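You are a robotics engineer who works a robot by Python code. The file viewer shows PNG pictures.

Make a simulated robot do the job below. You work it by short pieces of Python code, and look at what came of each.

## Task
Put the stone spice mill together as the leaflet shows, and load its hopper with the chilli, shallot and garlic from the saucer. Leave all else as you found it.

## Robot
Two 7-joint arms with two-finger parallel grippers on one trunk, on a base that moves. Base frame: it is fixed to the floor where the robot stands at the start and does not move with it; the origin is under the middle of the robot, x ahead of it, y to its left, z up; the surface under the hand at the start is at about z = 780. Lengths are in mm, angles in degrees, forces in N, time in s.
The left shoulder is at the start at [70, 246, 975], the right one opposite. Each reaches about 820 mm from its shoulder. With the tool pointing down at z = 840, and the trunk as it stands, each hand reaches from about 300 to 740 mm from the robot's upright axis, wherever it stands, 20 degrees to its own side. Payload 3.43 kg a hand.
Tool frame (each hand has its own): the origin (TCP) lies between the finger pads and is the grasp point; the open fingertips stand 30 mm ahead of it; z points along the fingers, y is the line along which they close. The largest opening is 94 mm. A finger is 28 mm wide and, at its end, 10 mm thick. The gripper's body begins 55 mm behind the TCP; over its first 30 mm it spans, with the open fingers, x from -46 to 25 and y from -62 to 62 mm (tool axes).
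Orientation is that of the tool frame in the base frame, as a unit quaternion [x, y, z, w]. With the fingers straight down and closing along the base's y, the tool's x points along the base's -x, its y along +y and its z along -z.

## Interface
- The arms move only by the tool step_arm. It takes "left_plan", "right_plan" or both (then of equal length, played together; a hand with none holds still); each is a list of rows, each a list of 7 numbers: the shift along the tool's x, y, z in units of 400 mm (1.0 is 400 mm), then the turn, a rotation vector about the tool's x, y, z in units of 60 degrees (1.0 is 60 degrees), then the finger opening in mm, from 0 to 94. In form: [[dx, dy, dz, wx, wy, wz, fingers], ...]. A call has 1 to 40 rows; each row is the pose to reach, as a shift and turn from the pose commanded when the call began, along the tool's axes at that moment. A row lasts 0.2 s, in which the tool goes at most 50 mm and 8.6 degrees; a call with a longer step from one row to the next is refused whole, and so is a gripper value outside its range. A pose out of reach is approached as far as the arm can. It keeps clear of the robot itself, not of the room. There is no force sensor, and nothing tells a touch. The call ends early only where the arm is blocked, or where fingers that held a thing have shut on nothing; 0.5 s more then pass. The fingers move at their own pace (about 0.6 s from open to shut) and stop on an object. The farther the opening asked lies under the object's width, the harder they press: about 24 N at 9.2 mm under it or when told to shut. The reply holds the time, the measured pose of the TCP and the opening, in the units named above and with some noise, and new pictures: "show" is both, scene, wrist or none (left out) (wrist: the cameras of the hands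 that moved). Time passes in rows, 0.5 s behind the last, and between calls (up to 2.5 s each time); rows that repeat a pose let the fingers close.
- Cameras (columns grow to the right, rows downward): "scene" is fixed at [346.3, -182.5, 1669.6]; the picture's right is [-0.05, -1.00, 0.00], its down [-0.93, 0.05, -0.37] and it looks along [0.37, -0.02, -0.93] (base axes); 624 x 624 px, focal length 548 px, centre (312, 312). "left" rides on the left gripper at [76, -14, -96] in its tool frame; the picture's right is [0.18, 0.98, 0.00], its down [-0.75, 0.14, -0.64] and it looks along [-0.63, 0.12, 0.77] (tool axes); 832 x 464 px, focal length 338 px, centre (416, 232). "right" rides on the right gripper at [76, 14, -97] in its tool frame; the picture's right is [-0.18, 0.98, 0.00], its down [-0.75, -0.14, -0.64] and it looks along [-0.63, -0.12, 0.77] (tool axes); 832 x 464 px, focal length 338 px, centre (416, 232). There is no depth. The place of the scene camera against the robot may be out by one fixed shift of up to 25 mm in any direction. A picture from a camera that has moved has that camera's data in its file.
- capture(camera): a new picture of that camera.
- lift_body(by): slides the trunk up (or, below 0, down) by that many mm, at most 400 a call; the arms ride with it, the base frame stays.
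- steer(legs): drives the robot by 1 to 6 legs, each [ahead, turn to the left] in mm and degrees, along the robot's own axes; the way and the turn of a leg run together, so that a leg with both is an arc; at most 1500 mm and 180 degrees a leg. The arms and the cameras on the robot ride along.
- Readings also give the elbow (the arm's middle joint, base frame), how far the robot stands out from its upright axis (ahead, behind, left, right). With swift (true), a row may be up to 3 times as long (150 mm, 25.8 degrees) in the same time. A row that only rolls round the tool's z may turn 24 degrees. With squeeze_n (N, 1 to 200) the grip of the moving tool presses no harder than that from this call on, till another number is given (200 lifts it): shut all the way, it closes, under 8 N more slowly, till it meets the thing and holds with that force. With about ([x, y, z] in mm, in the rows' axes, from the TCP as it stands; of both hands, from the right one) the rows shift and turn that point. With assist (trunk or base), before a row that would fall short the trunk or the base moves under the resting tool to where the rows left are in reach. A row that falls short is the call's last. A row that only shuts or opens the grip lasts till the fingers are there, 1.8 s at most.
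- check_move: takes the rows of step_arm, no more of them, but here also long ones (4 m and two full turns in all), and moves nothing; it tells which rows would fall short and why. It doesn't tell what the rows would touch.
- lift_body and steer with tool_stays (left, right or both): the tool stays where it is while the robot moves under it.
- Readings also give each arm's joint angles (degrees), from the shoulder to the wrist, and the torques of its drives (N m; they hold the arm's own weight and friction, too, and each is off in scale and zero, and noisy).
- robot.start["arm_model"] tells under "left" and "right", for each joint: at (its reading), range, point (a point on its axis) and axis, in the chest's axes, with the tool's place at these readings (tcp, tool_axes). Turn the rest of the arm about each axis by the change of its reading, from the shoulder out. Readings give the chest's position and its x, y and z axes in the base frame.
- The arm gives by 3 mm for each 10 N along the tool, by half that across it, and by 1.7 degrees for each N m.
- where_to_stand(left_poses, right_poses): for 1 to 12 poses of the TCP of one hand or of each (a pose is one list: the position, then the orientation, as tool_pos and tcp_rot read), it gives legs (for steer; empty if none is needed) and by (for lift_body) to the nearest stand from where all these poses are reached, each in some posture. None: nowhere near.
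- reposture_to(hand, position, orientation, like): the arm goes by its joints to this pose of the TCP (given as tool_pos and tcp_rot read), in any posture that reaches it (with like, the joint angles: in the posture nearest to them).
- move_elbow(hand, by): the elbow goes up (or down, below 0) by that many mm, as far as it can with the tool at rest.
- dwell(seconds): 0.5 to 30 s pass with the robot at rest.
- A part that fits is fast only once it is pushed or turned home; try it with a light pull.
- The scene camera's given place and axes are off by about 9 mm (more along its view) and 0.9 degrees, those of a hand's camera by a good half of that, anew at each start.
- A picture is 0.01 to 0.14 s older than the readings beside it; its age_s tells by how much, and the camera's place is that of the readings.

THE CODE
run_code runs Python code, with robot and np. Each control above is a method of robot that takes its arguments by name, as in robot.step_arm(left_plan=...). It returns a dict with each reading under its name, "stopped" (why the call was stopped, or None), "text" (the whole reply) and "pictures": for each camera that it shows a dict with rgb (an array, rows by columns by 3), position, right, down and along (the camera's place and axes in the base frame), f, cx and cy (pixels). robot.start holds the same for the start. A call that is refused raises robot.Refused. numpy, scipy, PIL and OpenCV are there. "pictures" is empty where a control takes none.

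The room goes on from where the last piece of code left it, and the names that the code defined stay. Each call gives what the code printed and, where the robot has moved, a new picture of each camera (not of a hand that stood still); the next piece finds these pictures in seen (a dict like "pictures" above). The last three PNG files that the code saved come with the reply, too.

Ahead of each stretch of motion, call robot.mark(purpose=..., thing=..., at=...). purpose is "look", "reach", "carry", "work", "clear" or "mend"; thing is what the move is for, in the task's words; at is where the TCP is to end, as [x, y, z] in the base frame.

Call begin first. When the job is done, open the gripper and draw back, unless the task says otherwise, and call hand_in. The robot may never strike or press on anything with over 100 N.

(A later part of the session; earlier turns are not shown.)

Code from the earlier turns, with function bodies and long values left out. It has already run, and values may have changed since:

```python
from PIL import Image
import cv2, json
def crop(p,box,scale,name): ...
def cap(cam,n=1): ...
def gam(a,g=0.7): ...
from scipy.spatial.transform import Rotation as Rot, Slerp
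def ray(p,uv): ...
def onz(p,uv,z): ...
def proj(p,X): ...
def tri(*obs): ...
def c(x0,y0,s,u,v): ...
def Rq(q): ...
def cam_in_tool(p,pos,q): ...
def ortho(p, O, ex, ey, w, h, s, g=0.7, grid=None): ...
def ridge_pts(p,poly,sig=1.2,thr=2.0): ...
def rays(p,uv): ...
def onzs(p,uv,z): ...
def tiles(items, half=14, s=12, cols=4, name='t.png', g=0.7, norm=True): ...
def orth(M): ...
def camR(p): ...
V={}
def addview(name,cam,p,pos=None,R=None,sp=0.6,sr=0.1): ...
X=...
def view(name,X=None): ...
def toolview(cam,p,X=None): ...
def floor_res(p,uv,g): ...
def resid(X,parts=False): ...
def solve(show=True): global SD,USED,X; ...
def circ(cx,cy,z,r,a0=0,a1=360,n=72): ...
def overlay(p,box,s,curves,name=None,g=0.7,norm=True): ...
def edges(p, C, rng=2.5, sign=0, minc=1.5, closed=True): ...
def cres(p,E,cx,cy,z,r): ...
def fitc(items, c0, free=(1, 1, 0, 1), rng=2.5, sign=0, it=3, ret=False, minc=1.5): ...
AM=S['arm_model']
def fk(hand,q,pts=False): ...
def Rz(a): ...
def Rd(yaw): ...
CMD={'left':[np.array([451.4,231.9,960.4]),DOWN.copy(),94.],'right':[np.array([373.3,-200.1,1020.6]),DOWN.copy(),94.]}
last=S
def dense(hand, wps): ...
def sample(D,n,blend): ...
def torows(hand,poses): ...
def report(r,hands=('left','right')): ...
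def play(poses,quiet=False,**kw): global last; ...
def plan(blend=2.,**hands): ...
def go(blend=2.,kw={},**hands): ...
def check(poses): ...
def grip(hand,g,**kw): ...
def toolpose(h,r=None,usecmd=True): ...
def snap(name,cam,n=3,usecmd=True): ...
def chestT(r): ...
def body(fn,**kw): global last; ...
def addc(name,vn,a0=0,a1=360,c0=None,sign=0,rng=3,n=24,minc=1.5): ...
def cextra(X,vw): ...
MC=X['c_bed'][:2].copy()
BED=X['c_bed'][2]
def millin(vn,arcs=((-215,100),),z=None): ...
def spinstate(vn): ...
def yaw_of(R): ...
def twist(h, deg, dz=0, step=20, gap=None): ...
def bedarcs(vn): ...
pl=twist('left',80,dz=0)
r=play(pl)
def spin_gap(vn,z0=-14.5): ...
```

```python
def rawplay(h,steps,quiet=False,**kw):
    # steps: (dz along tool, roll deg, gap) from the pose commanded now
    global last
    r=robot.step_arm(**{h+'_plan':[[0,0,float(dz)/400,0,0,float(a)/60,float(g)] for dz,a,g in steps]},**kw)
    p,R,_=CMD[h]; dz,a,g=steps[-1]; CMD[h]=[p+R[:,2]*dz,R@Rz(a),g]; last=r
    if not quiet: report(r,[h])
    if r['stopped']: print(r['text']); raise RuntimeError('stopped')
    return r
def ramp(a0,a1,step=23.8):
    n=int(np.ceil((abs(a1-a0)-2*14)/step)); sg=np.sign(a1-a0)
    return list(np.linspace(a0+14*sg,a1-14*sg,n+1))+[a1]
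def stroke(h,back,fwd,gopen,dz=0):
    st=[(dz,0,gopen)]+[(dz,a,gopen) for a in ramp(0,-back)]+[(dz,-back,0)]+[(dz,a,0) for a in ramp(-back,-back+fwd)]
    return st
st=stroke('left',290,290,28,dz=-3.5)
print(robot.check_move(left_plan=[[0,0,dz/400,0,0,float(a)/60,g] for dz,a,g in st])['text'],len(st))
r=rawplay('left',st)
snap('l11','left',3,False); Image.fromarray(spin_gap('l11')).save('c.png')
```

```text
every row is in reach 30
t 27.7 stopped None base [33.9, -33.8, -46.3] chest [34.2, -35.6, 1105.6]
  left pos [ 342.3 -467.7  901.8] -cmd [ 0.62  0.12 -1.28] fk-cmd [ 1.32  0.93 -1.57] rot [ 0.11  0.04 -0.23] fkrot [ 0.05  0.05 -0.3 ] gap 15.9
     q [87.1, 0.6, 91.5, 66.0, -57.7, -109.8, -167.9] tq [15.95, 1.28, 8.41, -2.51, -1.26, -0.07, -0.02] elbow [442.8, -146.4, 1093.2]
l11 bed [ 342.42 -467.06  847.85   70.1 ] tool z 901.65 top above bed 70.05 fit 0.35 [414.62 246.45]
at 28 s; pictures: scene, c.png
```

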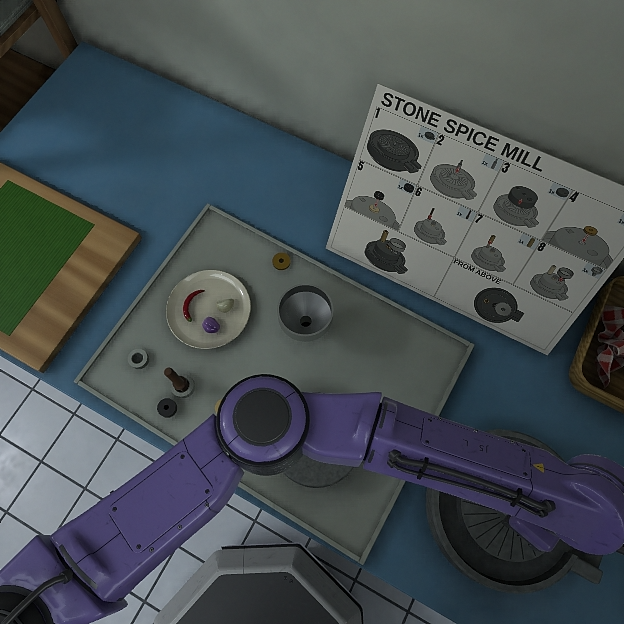

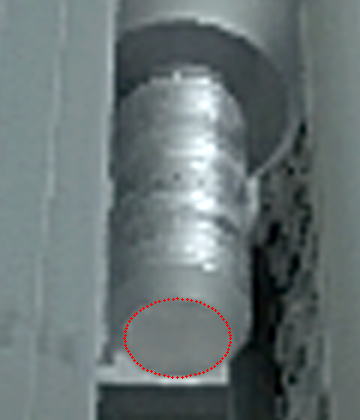

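```python
def track(pa,pb,box,search=12):
    x0,y0,x1,y1=box; A=pa['rgb'].astype(np.float32).mean(2);B=pb['rgb'].astype(np.float32).mean(2)
    up=lambda M:cv2.resize(M,None,fx=8,fy=8,interpolation=cv2.INTER_CUBIC)
    m=cv2.matchTemplate(up(B[y0-search:y1+search,x0-search:x1+search]),up(A[y0:y1,x0:x1]),cv2.TM_CCOEFF_NORMED)
    j,i=np.unravel_index(m.argmax(),m.shape); return np.array([i/8-search,j/8-search]),float(m.max())
def spin_h(vn):
    p=view(vn); cc,med,n=fitc([(p,*a) for a in bedarcs(vn)],[*MC,BED,X['c_bed'][3]],(1,1,1,0),rng=4,sign=-1)
    d,sc=track(V['l11']['p'],p,(406,190,424,256)); o,dd=ray(p,np.array([414.62,246.45])+d); k=((cc[:2]-o[:2])@dd[:2])/(dd[:2]@dd[:2]); h=(o+k*dd)[2]-cc[2]
    print(vn,'bed',cc,'shift',d,round(sc,2),'top above bed %.2f'%h); return h
hprev=70.05
for i in range(3):
    st=stroke('left',300,300,28,dz=1.0)
    ck=robot.check_move(left_plan=[[0,0,dz/400,0,0,float(a)/60,g] for dz,a,g in st])['text']
    if 'every row' not in ck: print(ck); break
    rawplay('left',st); n='l%d'%(12+i); snap(n,'left',3,False); h=spin_h(n)
    if hprev-h<0.6: break
    hprev=h
overlay(view(n),(340,80,490,270),5,[circ(*MC,BED,8)],'c.png');
```

```text
t 34.9 stopped None base [33.9, -33.9, -46.3] chest [33.7, -36.0, 1104.7]
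  left pos [ 342.5 -466.4  899.6] -cmd [ 0.82  1.42 -2.48] fk-cmd [ 0.32  1.32 -2.55] rot [ 0.21  0.09 -0.44] fkrot [ 0.1  -0.06 -0.52] gap 15.3
     q [87.2, 0.7, 91.2, 66.3, -57.7, -109.6, -168.0] tq [16.85, -0.72, 9.25, -2.57, -0.96, 0.13, 0.02] elbow [441.9, -146.1, 1091.3]
l12 bed [ 341.42 -466.72  847.43   70.1 ] shift [0.38 0.  ] 0.91 top above bed 69.19
t 42.1 stopped None base [33.9, -33.8, -46.3] chest [33.0, -34.5, 1106.2]
  left pos [ 340.7 -467.6  898.7] -cmd [-0.98  0.22 -2.38] fk-cmd [-0.12  1.36 -1.4 ] rot [ 0.11  0.04 -0.44] fkrot [ 0.07  0.   -0.52] gap 15.3
     q [87.0, 0.4, 91.2, 65.7, -57.9, -109.4, -168.4] tq [15.56, 1.09, 7.83, -3.52, -1.25, -0.1, -0.02] elbow [438.7, -146.5, 1091.7]
l13 bed [ 341.28 -466.42  847.18   70.1 ] shift [-0.25  1.12] 0.9 top above bed 68.22
t 49.3 stopped None base [33.9, -33.8, -46.3] chest [33.4, -35.6, 1105.7]
  left pos [ 340.8 -467.9  899. ] -cmd [-0.88 -0.08 -1.08] fk-cmd [-0.23  0.57 -0.94] rot [-0.09  0.21 -0.18] fkrot [-0.13  0.15 -0.24] gap 15.4
     q [86.1, 0.6, 92.5, 66.1, -58.8, -110.2, -167.6] tq [14.81, 0.02, 7.64, -1.71, -0.72, -0.23, -0.12] elbow [439.1, -145.2, 1089.3]
l14 bed [ 341.44 -466.81  847.7    70.1 ] shift [-0.5   0.88] 0.88 top above bed 67.30
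at 49 s; pictures: scene, c.png
```

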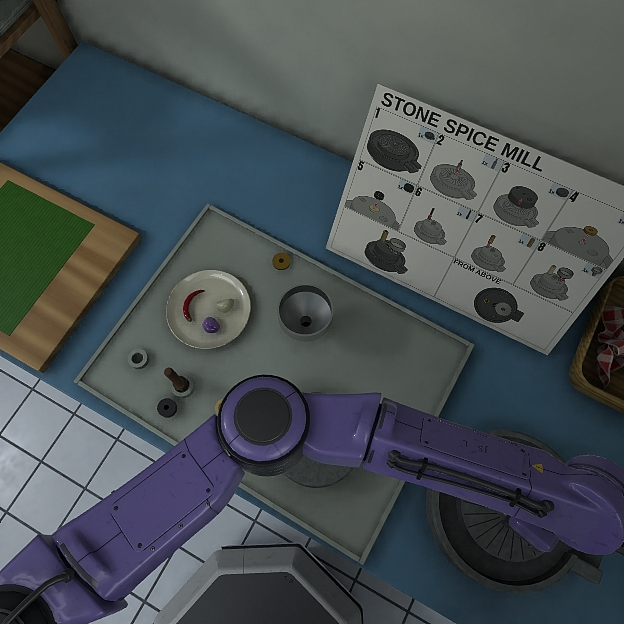

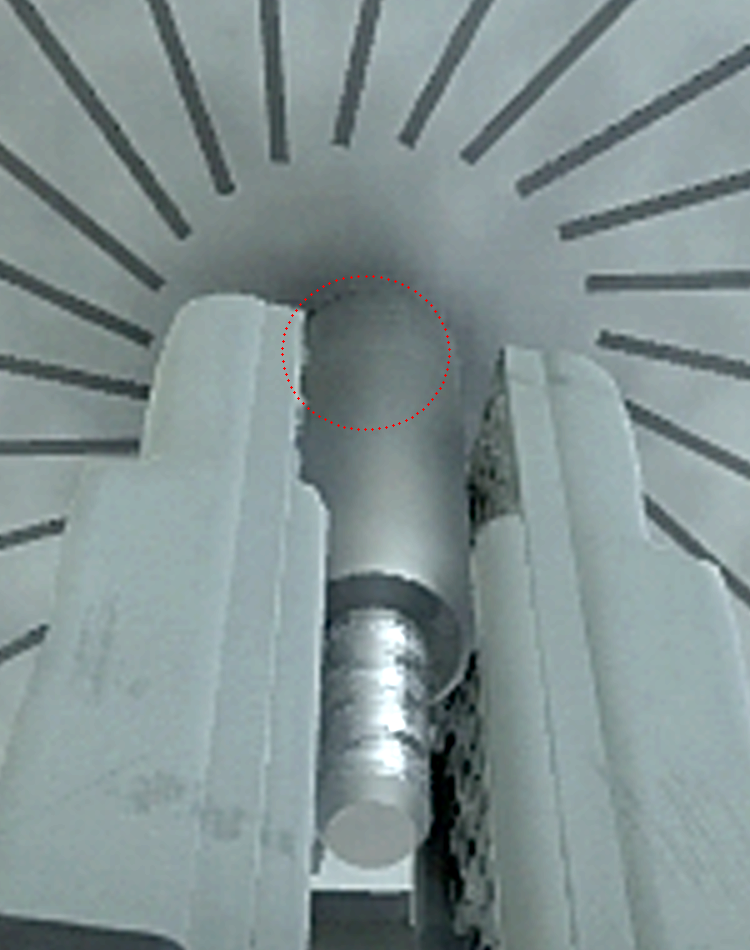

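```python
hprev=67.30
for i in range(2):
    st=stroke('left',300,300,28,dz=1.0 if i==0 else 0.5)
    ck=robot.check_move(left_plan=[[0,0,dz/400,0,0,float(a)/60,g] for dz,a,g in st])['text']
    if 'every row' not in ck: print(ck); break
    rawplay('left',st); n='l%d'%(15+i); snap(n,'left',3,False); h=spin_h(n)
    if hprev-h<0.6: break
    hprev=h
s6=snap('s6','scene',4); print(fitc([(s6,-60,20),(s6,110,200)],X['c_rim'],(1,1,0,0),sign=1),X['c_rim'], track(V['s4']['p'],s6,(570,560,610,590),4))
overlay(view(n),(340,80,490,270),5,[circ(*MC,BED,8)],'c.png');
```

```text
t 56.5 stopped None base [33.9, -33.8, -46.3] chest [33.1, -35.6, 1105.3]
  left pos [ 342.2 -467.9  900. ] -cmd [ 0.52 -0.08  0.92] fk-cmd [-0.58  0.37  0.15] rot [-0.04  0.11 -0.23] fkrot [-0.05  0.2  -0.2 ] gap 15.0
     q [86.3, 0.5, 92.3, 65.9, -58.5, -110.1, -167.7] tq [13.29, 2.06, 5.93, -1.99, -0.85, -0.44, -0.02] elbow [438.6, -147.5, 1088.5]
l15 bed [ 342.39 -466.58  847.65   70.1 ] shift [-0.88  0.88] 0.83 top above bed 67.31
(array([ 341.68, -468.02,  842.5 ,   99.89]), 0.1, [45, 60]) [ 341.57 -468.11  842.5    99.89] (array([0., 0.]), 0.9766365885734558)
at 56 s; pictures: scene, c.png
```

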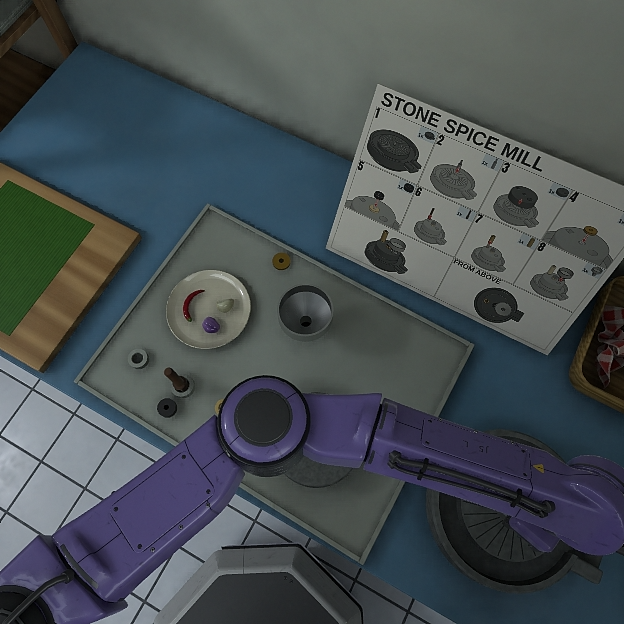

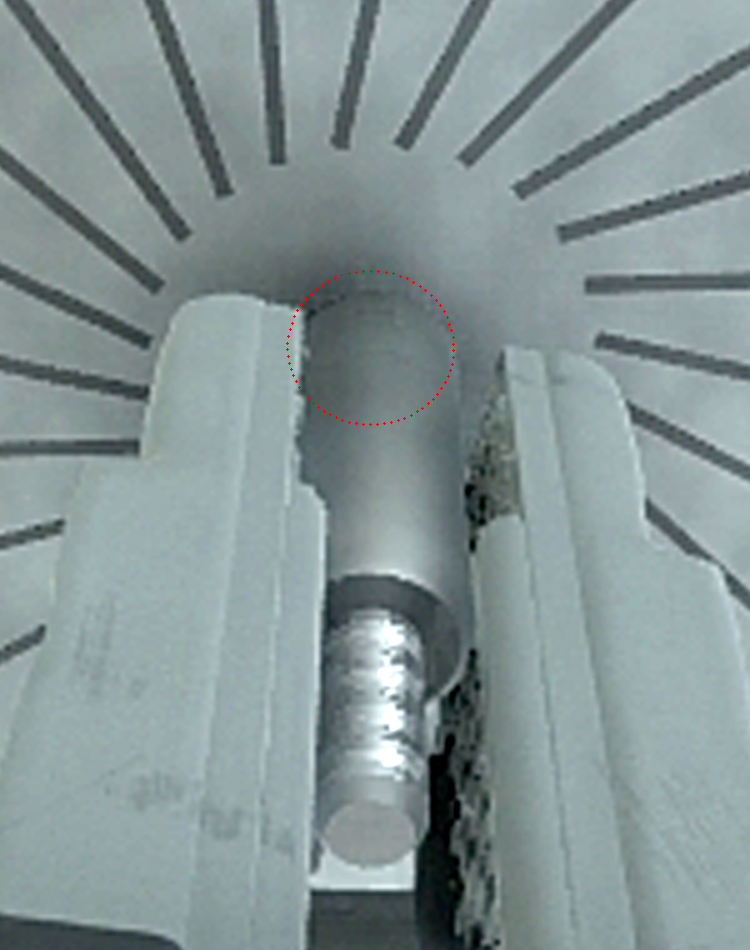

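```python
SC=X['c_hole'][:2].copy(); s5=view('s5'); r3=view('r3')
print('hopper rim',fitc([(s5,-90,90),(r3,-90,90)],[*tri((s5,(305.5,309.7)),(r3,(453,251)))[0],37],(1,1,1,1),rng=2.5,sign=1))
print('feed',fitc([(view('r0'),0,360),(r3,0,360)],[445,-159,831.4,13],(1,1,1,1),sign=1), 'sq',X['p_sq'],X['c_hole'])
TILT=15.
def sidepose(cen,zc,phi,dr,tilt=TILT):
    rh=np.array([np.cos(np.radians(phi)),np.sin(np.radians(phi)),0]); up=np.array([0,0,1.]); t=np.radians(tilt)
    z=-np.sin(t)*rh-np.cos(t)*up; x=np.cos(t)*rh-np.sin(t)*up; R=np.stack([x,np.cross(z,x),z],1)
    return np.r_[cen[:2],zc]+rh*(np.sqrt(70**2-47.2**2)+dr)-R@[-13.5,0,29.7],R
def both(cen,zc,phi,dr): return {'left':(*sidepose(cen,zc,phi,dr),94.),'right':(*sidepose(cen,zc,phi+180,dr),94.)}
def seq(states):
    b=[both(*s) for s in states]; return {h:[x[h] for x in b] for h in('left','right')}
for PH0 in(-16,):
    PH1=PH0+130
    sq=seq([(SC,870,PH0,14),(SC,808,PH0,8),(SC,808,PH0,-6),(SC,955,PH0+10,-6)]+[(SC+(MC-SC)*s,955,PH0+10+120*s,-6) for s in np.linspace(.1,1,10)]+[(MC,868,PH1,-6),(MC,868,PH1,10),(MC,960,PH1,30)])
    for h in sq: sq[h]=[(CMD[h][0]+[0,0,55*(h=='left')],CMD[h][1],94.)]+sq[h]
    check(sq)
```

```text
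hopper rim (array([ 651.  , -197.19,  870.62,   40.71]), 0.09, [60, 60])
feed (array([ 444.81, -159.22,  831.46,   12.84]), 0.1, [60, 60]) sq [ 475.26 -249.84  829.33] [ 458.54 -201.08  831.32    8.24]
left hand would fall short: row 10, 11, 12, 13, 14, 15, 16, 17, 18 (row 10: joint 6, 7 at its end (1 is at the shoulder); short by 9.0 mm and 129.0 degrees; another posture of the arm reaches the last pose; with assist the robot looks for a place from which the rows are in reach)
at 56 s; pictures: scene
```

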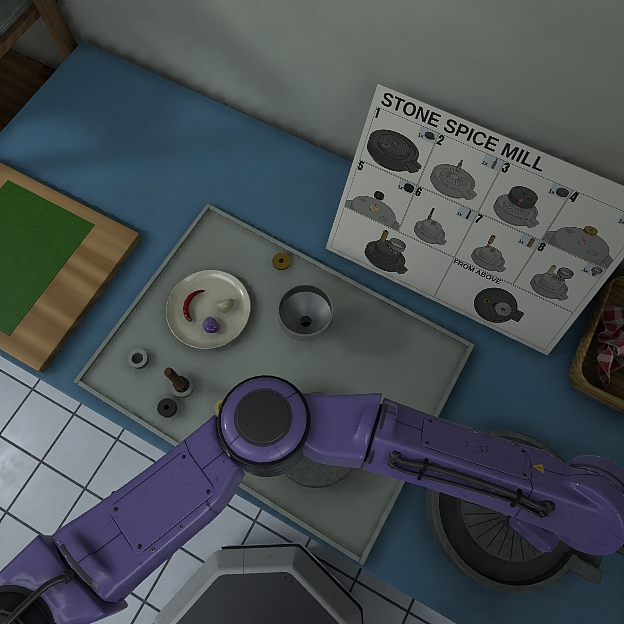

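```python
def torows(hand,poses):
    p0,R0,_=CMD[hand]; out=[]; prev=np.zeros(3)
    for p,R,g in poses:
        w=Rot.from_matrix(R0.T@R).as_rotvec(); a=np.linalg.norm(w)
        if a>1e-6: w=min([w,w-2*np.pi*w/a],key=lambda x:np.linalg.norm(x-prev))
        prev=w; out.append([*map(float,R0.T@(p-p0)/400),*map(float,np.degrees(w)/60),float(np.clip(g,0,94))])
    return out
def ik(h,q,pos,R,r=None):
    cp,C=chestT(r or last); pos=C.T@(pos-cp); R=C.T@R; q=np.array(q,float); lo,hi=np.array(AM[h]['range']).T
    def err(q):
        p,RR=fk(h,q); return np.r_[pos-p,200*Rot.from_matrix(R@RR.T).as_rotvec()]
    for it in range(40):
        e=err(q)
        if np.linalg.norm(e)<0.2: break
        J=np.stack([(e-err(q+d*.1))/.1 for d in np.eye(7)],1); e2=e*min(1,25/np.linalg.norm(e))
        q=np.clip(q+J.T@np.linalg.solve(J@J.T+0.01*np.eye(6),e2),lo,hi)
    return q,np.linalg.norm(e)
def spheres(h,q):
    cp,C=chestT(last); p,R,P=fk(h,q,True); out=[]
    for a,b,r in((P[1],P[3],55),(P[3],P[5],45),(P[5],p-R[:,2]*100,48),(p+R@[-10,-35,-75],p+R@[-10,35,-75],36),(p+R@[50,0,-130],p+R@[88,0,-112],25)):
        out+=[np.r_[C@(a+(b-a)*s)+cp,r] for s in np.linspace(0,1,12)]
    return np.array(out)
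def simulate(poses,every=1):
    q={h:np.array(last[h+'_joint angles']) for h in CMD}; n=len(next(iter(poses.values()))); 
    for i in range(n):
        es=[]
        for h in poses: q[h],e=ik(h,q[h],*poses[h][i][:2]); es.append(round(e,1))
        A,B=spheres('left',q['left']),spheres('right',q['right']); D=np.linalg.norm(A[:,None,:3]-B[None,:,:3],axis=2)-A[:,None,3]-B[None,:,3]
        k=np.unravel_index(D.argmin(),D.shape)
        if i%every==0 or i==n-1: print(i+1,'clear %.0f'%D.min(),(k[0]//12,k[1]//12),'err',max(es),q['left'].round(),q['right'].round())
PH0=-19.; PH1=PH0+129.6
sq=seq([(SC,870,PH0,14),(SC,808,PH0,8),(SC,808,PH0,-6),(SC,950,PH0+10,-6)]+[(SC+(MC-SC)*s,950,PH0+10+119.6*s,-6) for s in np.linspace(.1,1,10)]+[(MC,868,PH1,-6),(MC,868,PH1,10),(MC,960,PH1,30)])
for h in sq: sq[h]=[(CMD[h][0]+[0,0,55*(h=='left')],CMD[h][1],94.)]+sq[h]
check(sq); simulate(sq)
```

```text
every row is in reach
1 clear 104 (np.int64(2), np.int64(3)) err 0.0 [  92.    0.   94.   65.  -51. -116. -165.] [ 169.   44.   42.  115.   -4. -109.   82.]
2 clear 120 (np.int64(3), np.int64(3)) err 0.1 [ 102.   52.   70.   96.  -37. -102.  -81.] [137. -19.  60. 102. -48. -48.  87.]
3 clear 108 (np.int64(3), np.int64(3)) err 0.9 [ 95.  51.  69.  95. -46. -94. -85.] [127. -23.  55.  99. -60. -46.  93.]
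4 clear 80 (np.int64(3), np.int64(3)) err 0.2 [ 96.  52.  69.  98. -46. -93. -83.] [124. -23.  55.  95. -59. -47.  91.]
5 clear 80 (np.int64(3), np.int64(3)) err 0.0 [ 114.   57.   70.  103.  -28. -109.  -65.] [132.  -7.  69.  99. -44. -65.  75.]
6 clear 80 (np.int64(3), np.int64(3)) err 0.1 [ 115.   56.   69.  104.  -30. -103.  -54.] [127.   3.  69. 104. -48. -65.  60.]
7 clear 80 (np.int64(3), np.int64(3)) err 0.1 [116.  55.  68. 106. -32. -97. -43.] [122.  12.  70. 106. -49. -68.  44.]
8 clear 80 (np.int64(3), np.int64(3)) err 0.1 [118.  54.  66. 109. -36. -91. -31.] [117.  19.  72. 105. -48. -72.  26.]
9 clear 80 (np.int64(3), np.int64(3)) err 0.1 [119.  52.  65. 111. -39. -85. -18.] [113.  24.  74. 102. -45. -78.   9.]
10 clear 80 (np.int64(3), np.int64(3)) err 0.0 [121.  48.  63. 113. -43. -79.  -3.] [109.  27.  77.  97. -42. -84.  -7.]
11 clear 80 (np.int64(3), np.int64(3)) err 0.0 [124.  43.  62. 114. -46. -73.  12.] [105.  27.  79.  90. -38. -92. -23.]
12 clear 80 (np.int64(3), np.int64(3)) err 0.0 [126.  36.  60. 114. -49. -69.  28.] [103.  26.  81.  82. -34. -99. -37.]
13 clear 80 (np.int64(3), np.int64(3)) err 0.0 [129.  27.  59. 112. -50. -65.  44.] [ 100.   24.   83.   74.  -31. -108.  -50.]
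14 clear 80 (np.int64(3), np.int64(3)) err 0.1 [131.  17.  58. 107. -48. -63.  59.] [  99.   21.   85.   65.  -28. -116.  -62.]
15 clear 80 (np.int64(3), np.int64(3)) err 0.1 [132.   7.  57. 100. -44. -63.  72.] [  97.   17.   86.   56.  -27. -124.  -74.]
16 clear 80 (np.int64(3), np.int64(3)) err 0.1 [126.   2.  51. 101. -56. -53.  75.] [  89.   17.   86.   57.  -37. -114.  -81.]
17 clear 112 (np.int64(3), np.int64(3)) err 0.0 [128.   3.  51. 105. -57. -51.  77.] [  89.   15.   86.   50.  -37. -116.  -84.]
18 clear 107 (np.int64(3), np.int64(1)) err 0.0 [137.  10.  58. 108. -44. -62.  75.] [  97.    9.   87.   37.  -25. -131.  -80.]
at 56 s; pictures: scene
```

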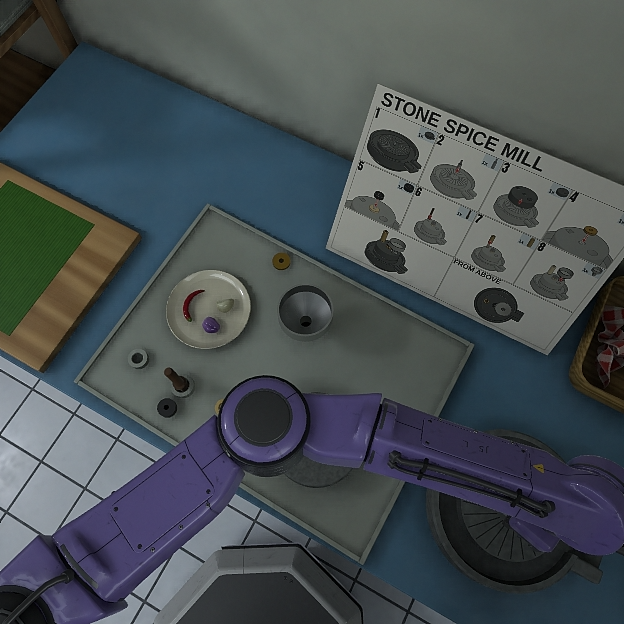

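```python
robot.mark(purpose='clear',thing='spindle of the spice mill',at=[341.7,-467.8,958])
go(left=[(None,None,40,40,1.2),(CMD['left'][0]+[0,0,59],None,94,30)],blend=1.2)
A=both(SC,865,PH0,16); B=both(SC,808,PH0,7)
pl=plan(left=[(*A['left'],40),(*B['left'],18)],right=[(None,None,None,40,2),(*A['right'],38),(*B['right'],18)])
check(pl); simulate(pl,2)
```

```text
t 58.1 stopped None base [33.9, -33.8, -46.3] chest [35.0, -36.2, 1106.5]
  left pos [ 343.  -468.6  959.2] -cmd [ 1.32 -0.78  1.12] fk-cmd [2.88 0.34 2.46] rot [-0.04  0.11 -0.18] fkrot [-0.    0.13 -0.24] gap 94.3
     q [92.5, 0.4, 94.3, 65.4, -50.4, -116.6, -164.5] tq [14.37, -0.43, 6.92, -1.21, 0.21, -0.03, 0.07] elbow [441.4, -150.3, 1118.3]
every row is in reach
1 clear 105 (np.int64(2), np.int64(3)) err 0.1 [  92.    1.   94.   67.  -50. -116. -162.] [ 170.   44.   42.  116.   -4. -109.   82.]
3 clear 126 (np.int64(2), np.int64(3)) err 0.1 [  94.    8.   91.   73.  -47. -115. -149.] [ 169.   44.   43.  116.   -5. -107.   82.]
5 clear 123 (np.int64(2), np.int64(3)) err 0.1 [  95.   15.   87.   79.  -44. -113. -136.] [164.  40.  48. 121. -12. -96.  80.]
7 clear 122 (np.int64(2), np.int64(3)) err 0.1 [  96.   22.   84.   84.  -42. -111. -124.] [157.  32.  53. 124. -19. -82.  80.]
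9 clear 121 (np.int64(3), np.int64(3)) err 0.1 [  98.   29.   80.   88.  -40. -108. -113.] [151.  22.  57. 124. -27. -70.  81.]
11 clear 115 (np.int64(3), np.int64(3)) err 0.1 [  99.   36.   77.   92.  -39. -106. -103.] [146.  10.  59. 120. -35. -60.  84.]
13 clear 117 (np.int64(3), np.int64(3)) err 0.1 [ 100.   43.   74.   94.  -39. -104.  -93.] [142.  -3.  60. 114. -42. -53.  86.]
15 clear 121 (np.int64(3), np.int64(3)) err 0.0 [ 101.   49.   71.   95.  -38. -102.  -84.] [138. -16.  60. 106. -48. -48.  88.]
17 clear 117 (np.int64(3), np.int64(3)) err 0.0 [ 99.  52.  70.  96. -41. -98. -82.] [134. -22.  57. 101. -52. -45.  89.]
19 clear 107 (np.int64(3), np.int64(3)) err 0.4 [ 96.  51.  69.  96. -45. -94. -84.] [128. -23.  56.  99. -59. -45.  93.]
20 clear 106 (np.int64(3), np.int64(3)) err 0.2 [ 95.  51.  69.  96. -46. -93. -84.] [126. -23.  55.  99. -60. -46.  94.]
at 58 s; pictures: scene, left
```

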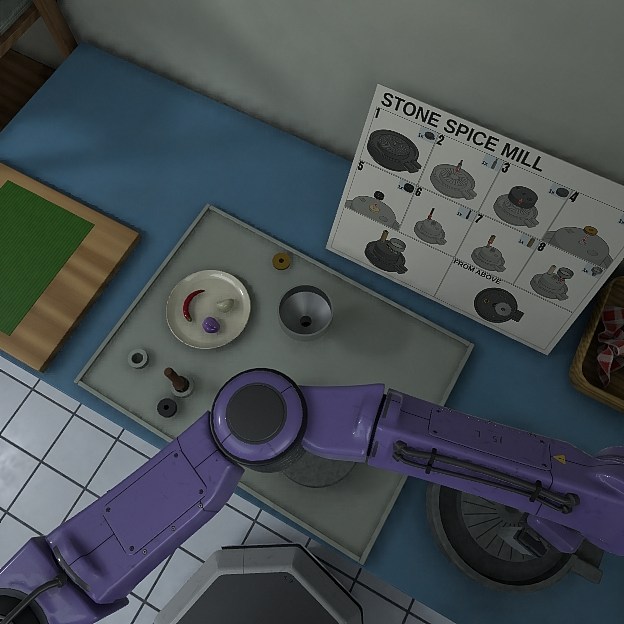

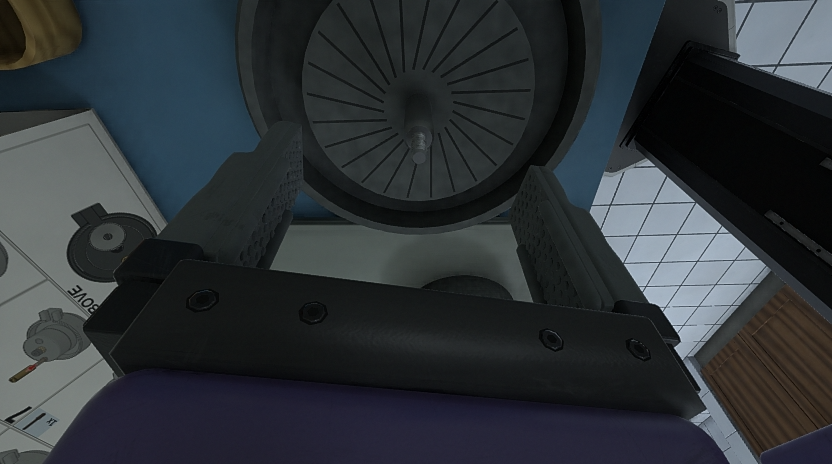

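```python
l17=snap('l17','left',4,False); V['l17']['sp']=1.0
robot.mark(purpose='reach',thing='upper stone of the spice mill',at=B['left'][0].round(1).tolist())
play(pl)
l18=snap('l18','left'); r18=snap('r18','right'); s18=snap('s18','scene',4)
cs=[circ(*SC,787,70),circ(*SC,828,70),circ(*SC,808,70)]
Image.fromarray(np.vstack([overlay(p,(160,40,680,330),2.6,cs) for p in(l18,r18)])).save('c.png')
```

```text
t 62.6 stopped None base [33.9, -33.8, -46.3] chest [35.1, -35.7, 1107.0]
  left pos [ 536.  -226.8  832.3] -cmd [ 2.37  0.13 -0.89] fk-cmd [ 2.74 -1.21  1.21] rot [-0.24 -0.16 -0.24] fkrot [-0.32 -0.11 -0.28] gap 94.3
     q [95.7, 50.8, 68.5, 95.2, -45.7, -93.0, -85.2] tq [12.2, -1.34, 7.48, -1.2, 0.19, 0.04, 0.0] elbow [551.0, 75.3, 1116.4]
  right pos [ 383.9 -175.8  834. ] -cmd [ 0.45 -0.58  0.81] fk-cmd [2.12 0.14 2.06] rot [-0.05 -0.02 -0.04] fkrot [-0.    0.   -0.06] gap 94.0
     q [115.3, -16.5, 60.9, 98.3, -69.0, -58.6, 100.0] tq [9.91, 5.06, 5.62, -4.05, -0.15, -0.16, -0.07] elbow [153.0, -367.0, 1210.2]
at 63 s; pictures: scene, right, left, c.png
```

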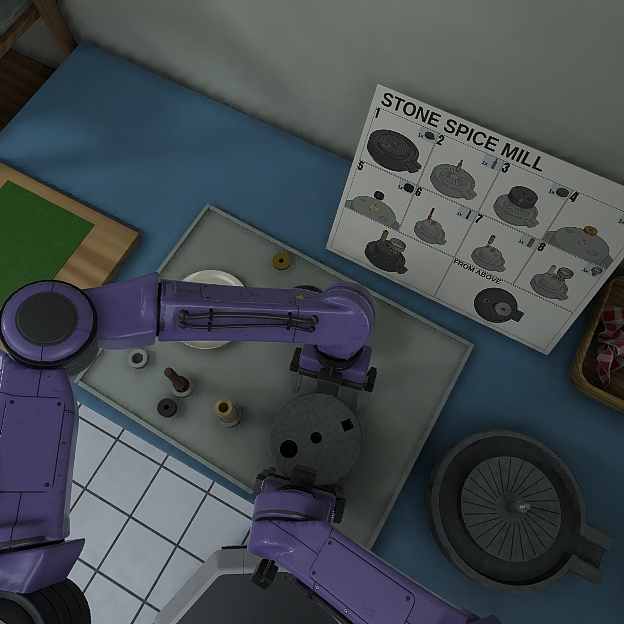

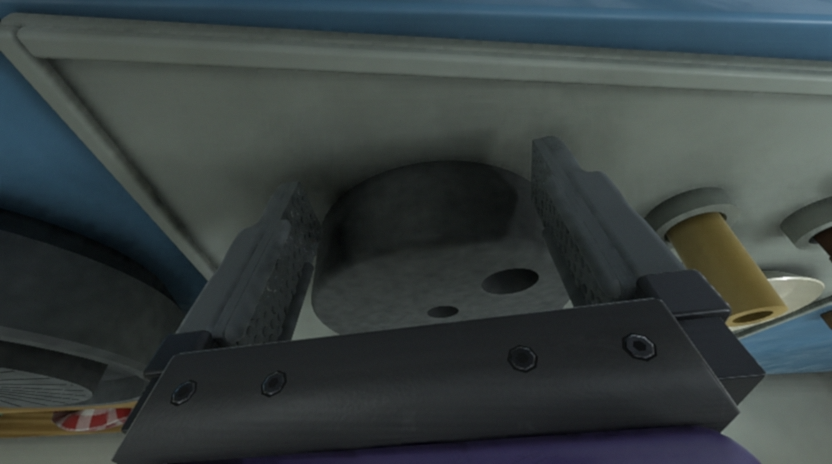

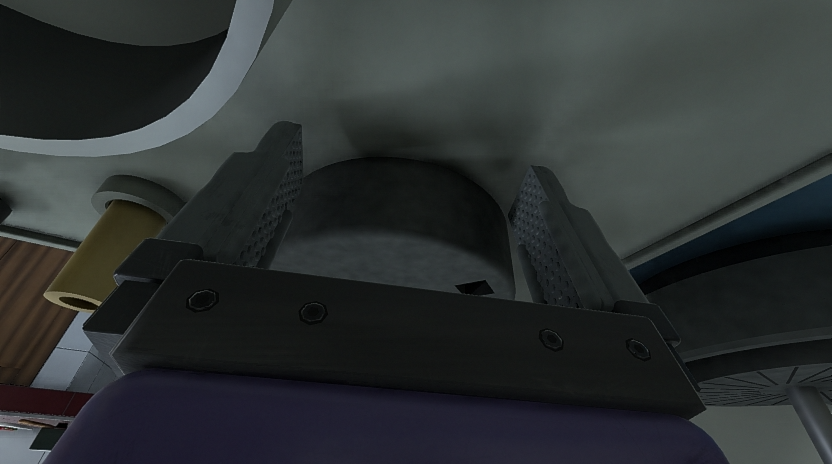

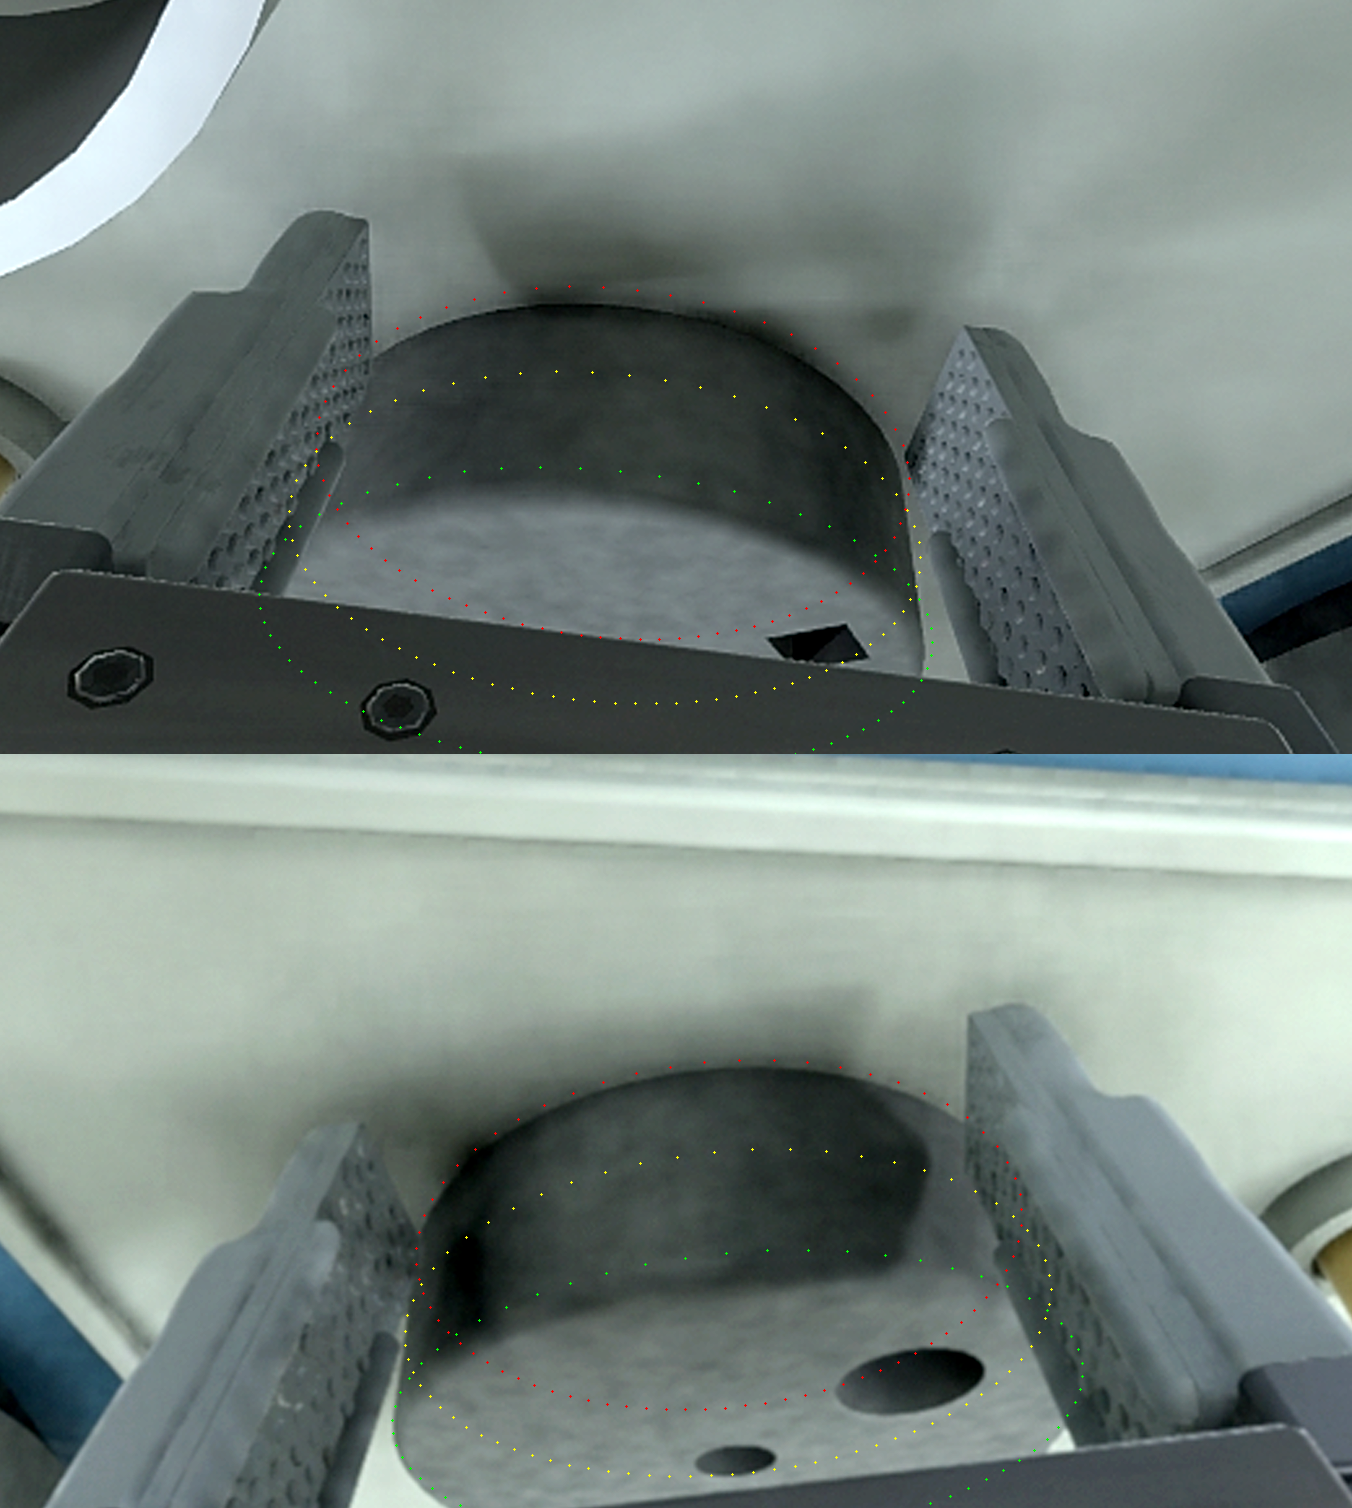

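```python
for n,h in(('l18','left'),('r18','right')):
    V[n]['pos']=CMD[h][0].copy(); V[n]['R']=toolpose(h,None,False)[1]
l18,r18=view('l18'),view('r18')
for z in(787,788.5):
    print(z,'L',fitc([(l18,PH0-65,PH0+35)],[SC[0]-3,SC[1],z,70],(1,1,0,0),rng=6,sign=1),'R',fitc([(r18,PH0+180-35,PH0+180+65)],[*SC,z,70],(1,1,0,0),rng=6,sign=1))
print('hole R',fitc([(r18,0,360)],X['c_hole'],(1,1,0,0),sign=1),'feed',fitc([(r18,0,360)],[444.8,-159.2,831.4,12.9],(1,1,0,0),sign=1))
print('scene stone',fitc([(s18,0,360)],X['c_stone'],(1,1,0,1),sign=1,rng=2),fitc([(s18,0,360)],X['c_hole'],(1,1,0,1),sign=1,rng=2))
a=overlay(s18,(495,490,540,525),16,[circ(*MC,BED+67.3,2.9),circ(*MC,BED+46,8),circ(*MC,BED,8)])
b=overlay(view('l17'),(375,100,465,170),8,[circ(*MC,BED+67.3,2.9),circ(*MC,BED+46,8),circ(*MC,BED,8)])
Image.fromarray(np.hstack([a,b])).save('c.png')
print(track(V['s5']['p'],s18,(290,290,320,295),3))
```

```text
787 L (array([ 453.26, -199.07,  787.  ,   70.  ]), 0.17, [58]) R (array([ 458.33, -201.32,  787.  ,   70.  ]), 0.15, [56])
788.5 L (array([ 454.57, -199.09,  788.5 ,   70.  ]), 0.11, [57]) R (array([ 457.19, -200.38,  788.5 ,   70.  ]), 0.29, [56])
hole R (array([ 457.44, -201.24,  831.32,    8.24]), 0.11, [60]) feed (array([ 443.59, -159.36,  831.4 ,   12.9 ]), 0.21, [60])
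scene stone (array([ 458.42, -201.14,  827.92,   70.31]), 0.2, [48]) (array([ 458.61, -201.15,  831.32,    8.5 ]), 0.1, [60])
(array([-0.62, -2.12]), 0.4242464005947113)
at 63 s; pictures: c.png
```

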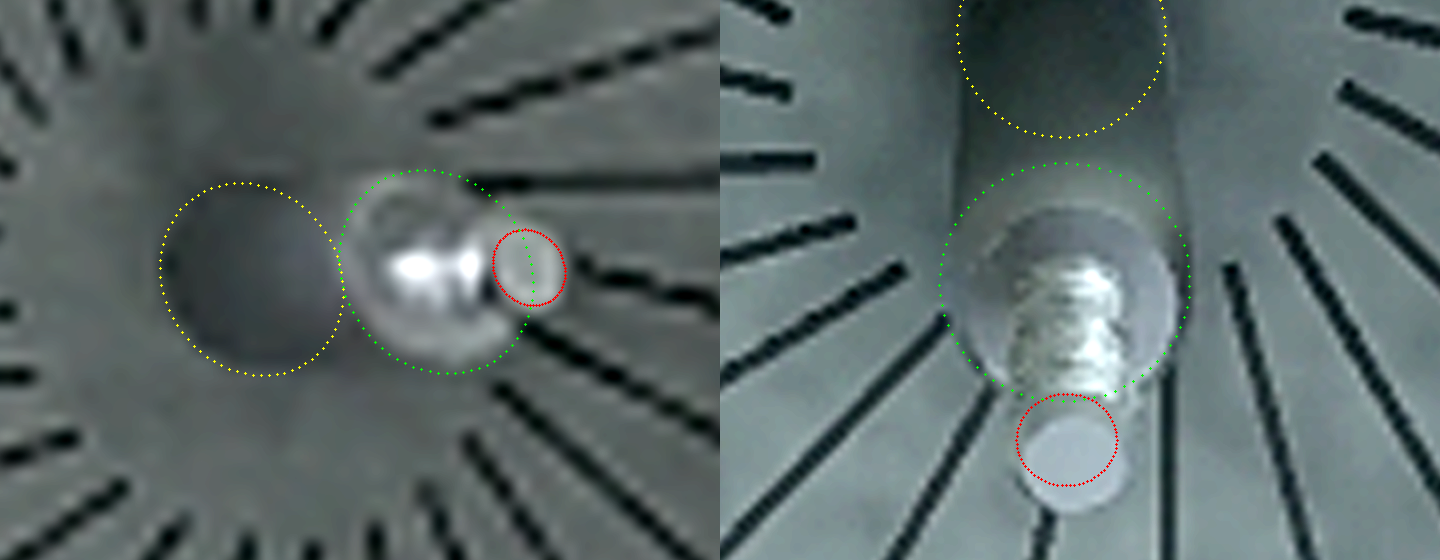

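```python
def resync(h,dp,dr=(0,0,0)):
    CMD[h][0]=CMD[h][0]+np.array(dp,float); CMD[h][1]=Rot.from_rotvec(np.radians(dr)).as_matrix()@CMD[h][1]
resync('left',[3.2,-1.3,0.2],[-0.22,-0.1,-0.25]); resync('right',[1.0,0,0.8],[0,0,-0.05])
free={h:np.array(last[h+'_joint torques']) for h in CMD}
robot.mark(purpose='reach',thing='upper stone of the spice mill',at=both(SC,808,PH0,0)['left'][0].round(1).tolist())
B0=both(SC,808,PH0,2); B=both(SC,807,PH0,-6)
go(left=[(*B0['left'],5,1.5),(*B['left'],3,3)],right=[(*B0['right'],5,1.5),(*B['right'],3,3)],blend=1.5)
def tipc(h,r=None):
    p,R=toolpose(h,r,False); return p+R@[-13.5,0,29.7]
def squeeze():
    a,b=tipc('left'),tipc('right'); ca,cb=[CMD[h][0]+CMD[h][1]@[-13.5,0,29.7] for h in('left','right')]
    print('contacts',a,b,'span %.1f cmd %.1f'%(np.linalg.norm(a-b),np.linalg.norm(ca-cb)),'mid-cmd',(a+b-ca-cb)/2)
def force(h,dt):
    q=np.array(last[h+'_joint angles']); C=chestT(last)[1]; f=lambda q:(lambda p,R:C@(p+R@[-13.5,0,29.7]))(*fk(h,q))
    J=np.stack([(f(q+d*.1)-f(q))/np.radians(.1)/1000 for d in np.eye(7)],1); return np.linalg.lstsq(J.T,dt,rcond=None)[0]
squeeze()
for h in CMD: print(h,'force',force(h,np.array(last[h+'_joint torques'])-free[h]))
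l19=snap('l19','left',3,False); r19=snap('r19','right',3,False); s19=snap('s19','scene',4)
print(fitc([(s19,0,360)],X['c_hole'],(1,1,0,1),sign=1,rng=2.5))
```

```text
t 64.2 stopped None base [33.9, -33.8, -46.3] chest [35.0, -36.1, 1107.0]
  left pos [ 525.4 -225.2  832.2] -cmd [ 4.06 -2.5   0.01] fk-cmd [ 4.46 -2.31  1.08] rot [-0.35 -0.83 -0.26] fkrot [-0.28 -0.84 -0.38] gap 94.3
     q [96.3, 51.5, 67.8, 98.2, -47.3, -91.9, -83.4] tq [8.43, -5.75, 5.62, 8.38, 4.14, 0.58, 0.34] elbow [552.3, 79.3, 1118.0]
  right pos [ 390.1 -177.2  833.2] -cmd [-5.64  2.25  1.01] fk-cmd [-5.53  2.59  1.54] rot [ 0.14  1.   -0.16] fkrot [ 0.22  0.92 -0.08] gap 94.0
     q [114.4, -16.8, 60.8, 96.4, -67.2, -59.3, 97.9] tq [12.83, 8.7, 5.44, -12.48, -2.35, -0.05, -0.16] elbow [153.8, -363.1, 1204.5]
contacts [ 506.41 -218.39  807.22] [ 409.31 -183.74  807.93] span 103.1 cmd 91.4 mid-cmd [-0.68  0.01  0.58]
left force [-22.4    9.02   5.47]
right force [21.03 -2.46 -5.04]
(array([ 458.6 , -201.12,  831.32,    8.48]), 0.1, [60])
at 64 s; pictures: scene, right, left
```

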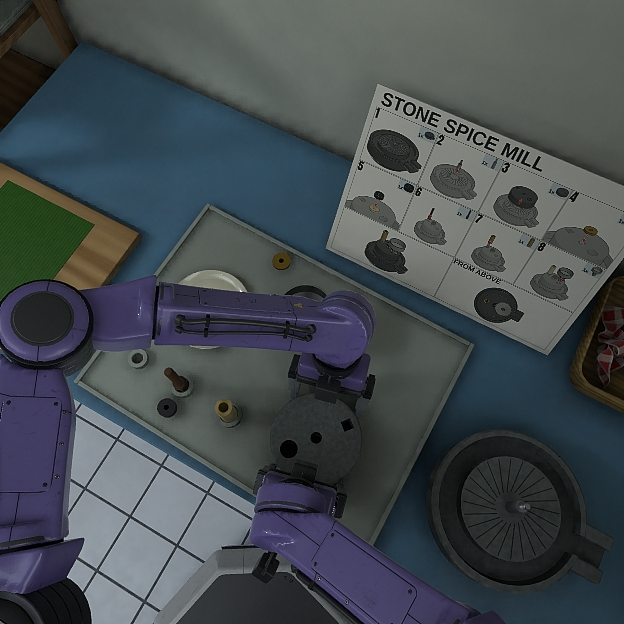

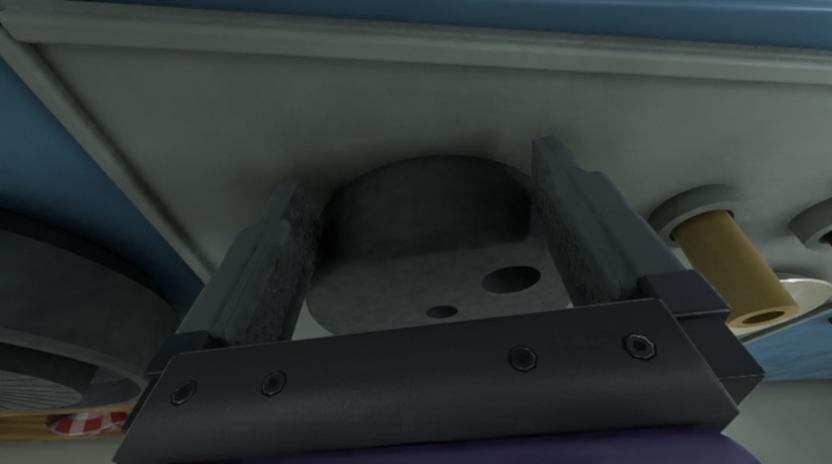

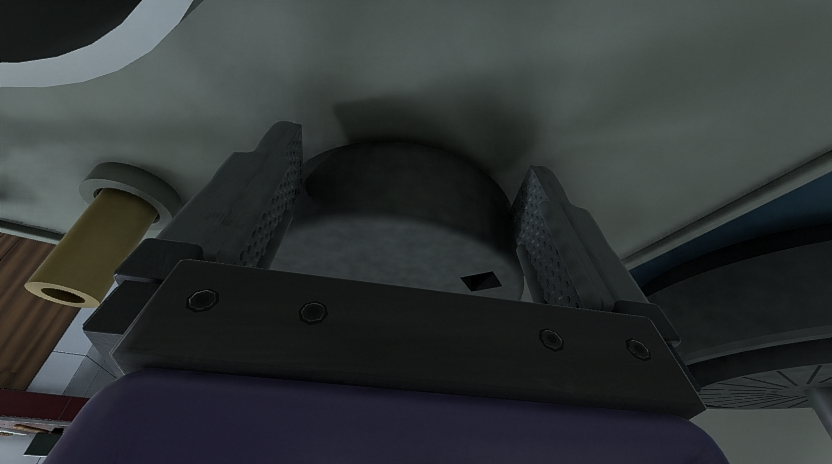

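```python
DR=-7.5
robot.mark(purpose='carry',thing='upper stone of the spice mill',at=both(MC,868,PH1,0)['left'][0].round(1).tolist())
B0=both(SC,807.5,PH0,DR); B1=both(SC,815,PH0,DR); B=both(SC,840,PH0,DR)
go(**{h:[(*B0[h],5,1),(*B1[h],5),(*B[h],10)] for h in CMD},blend=1.5)
squeeze()
for h in CMD: print(h,'force',force(h,np.array(last[h+'_joint torques'])-free[h]))
l20=snap('l20','left',3,False); r20=snap('r20','right',3,False); s20=snap('s20','scene',4)
def slip(l,r): print('slip L',track(V['l19']['p'],l,(455,266,505,294),8),'R',track(V['r19']['p'],r,(478,262,545,298),8),track(V['r19']['p'],r,(422,302,462,320),8))
slip(l20,r20)
```

```text
t 66.1 stopped None base [33.9, -33.8, -46.3] chest [36.2, -37.1, 1104.5]
  left pos [ 526.1 -224.4  861.8] -cmd [ 6.18 -2.19 -3.39] fk-cmd [ 6.32 -2.69 -3.88] rot [-0.25 -1.67 -0.17] fkrot [-0.34 -1.65 -0.26] gap 94.3
     q [99.2, 52.9, 69.5, 100.4, -44.8, -96.4, -79.9] tq [10.52, -6.81, 7.93, 9.54, 5.51, 0.88, 0.17] elbow [551.4, 86.8, 1124.9]
  right pos [ 392.  -176.   858.1] -cmd [-5.16  3.94 -7.09] fk-cmd [-5.44  3.06 -7.35] rot [ 0.42  2.12 -0.04] fkrot [0.61 2.06 0.02] gap 94.0
     q [116.1, -14.8, 64.1, 96.6, -62.3, -63.2, 95.8] tq [18.12, 13.54, 8.07, -18.85, -3.92, -0.39, -0.14] elbow [147.8, -366.8, 1213.1]
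contacts [ 507.34 -217.96  835.77] [ 410.52 -182.96  832.02] span 103.0 cmd 88.4 mid-cmd [ 0.39  0.62 -6.1 ]
left force [-26.69   9.42  11.6 ]
right force [30.06 -5.99  6.95]
slip L (array([-0.5 , -0.38]), 0.9771217703819275) R (array([1.38, 1.12]), 0.9365740418434143) (array([0.12, 3.62]), 0.8887230753898621)
at 66 s; pictures: scene, right, left
```

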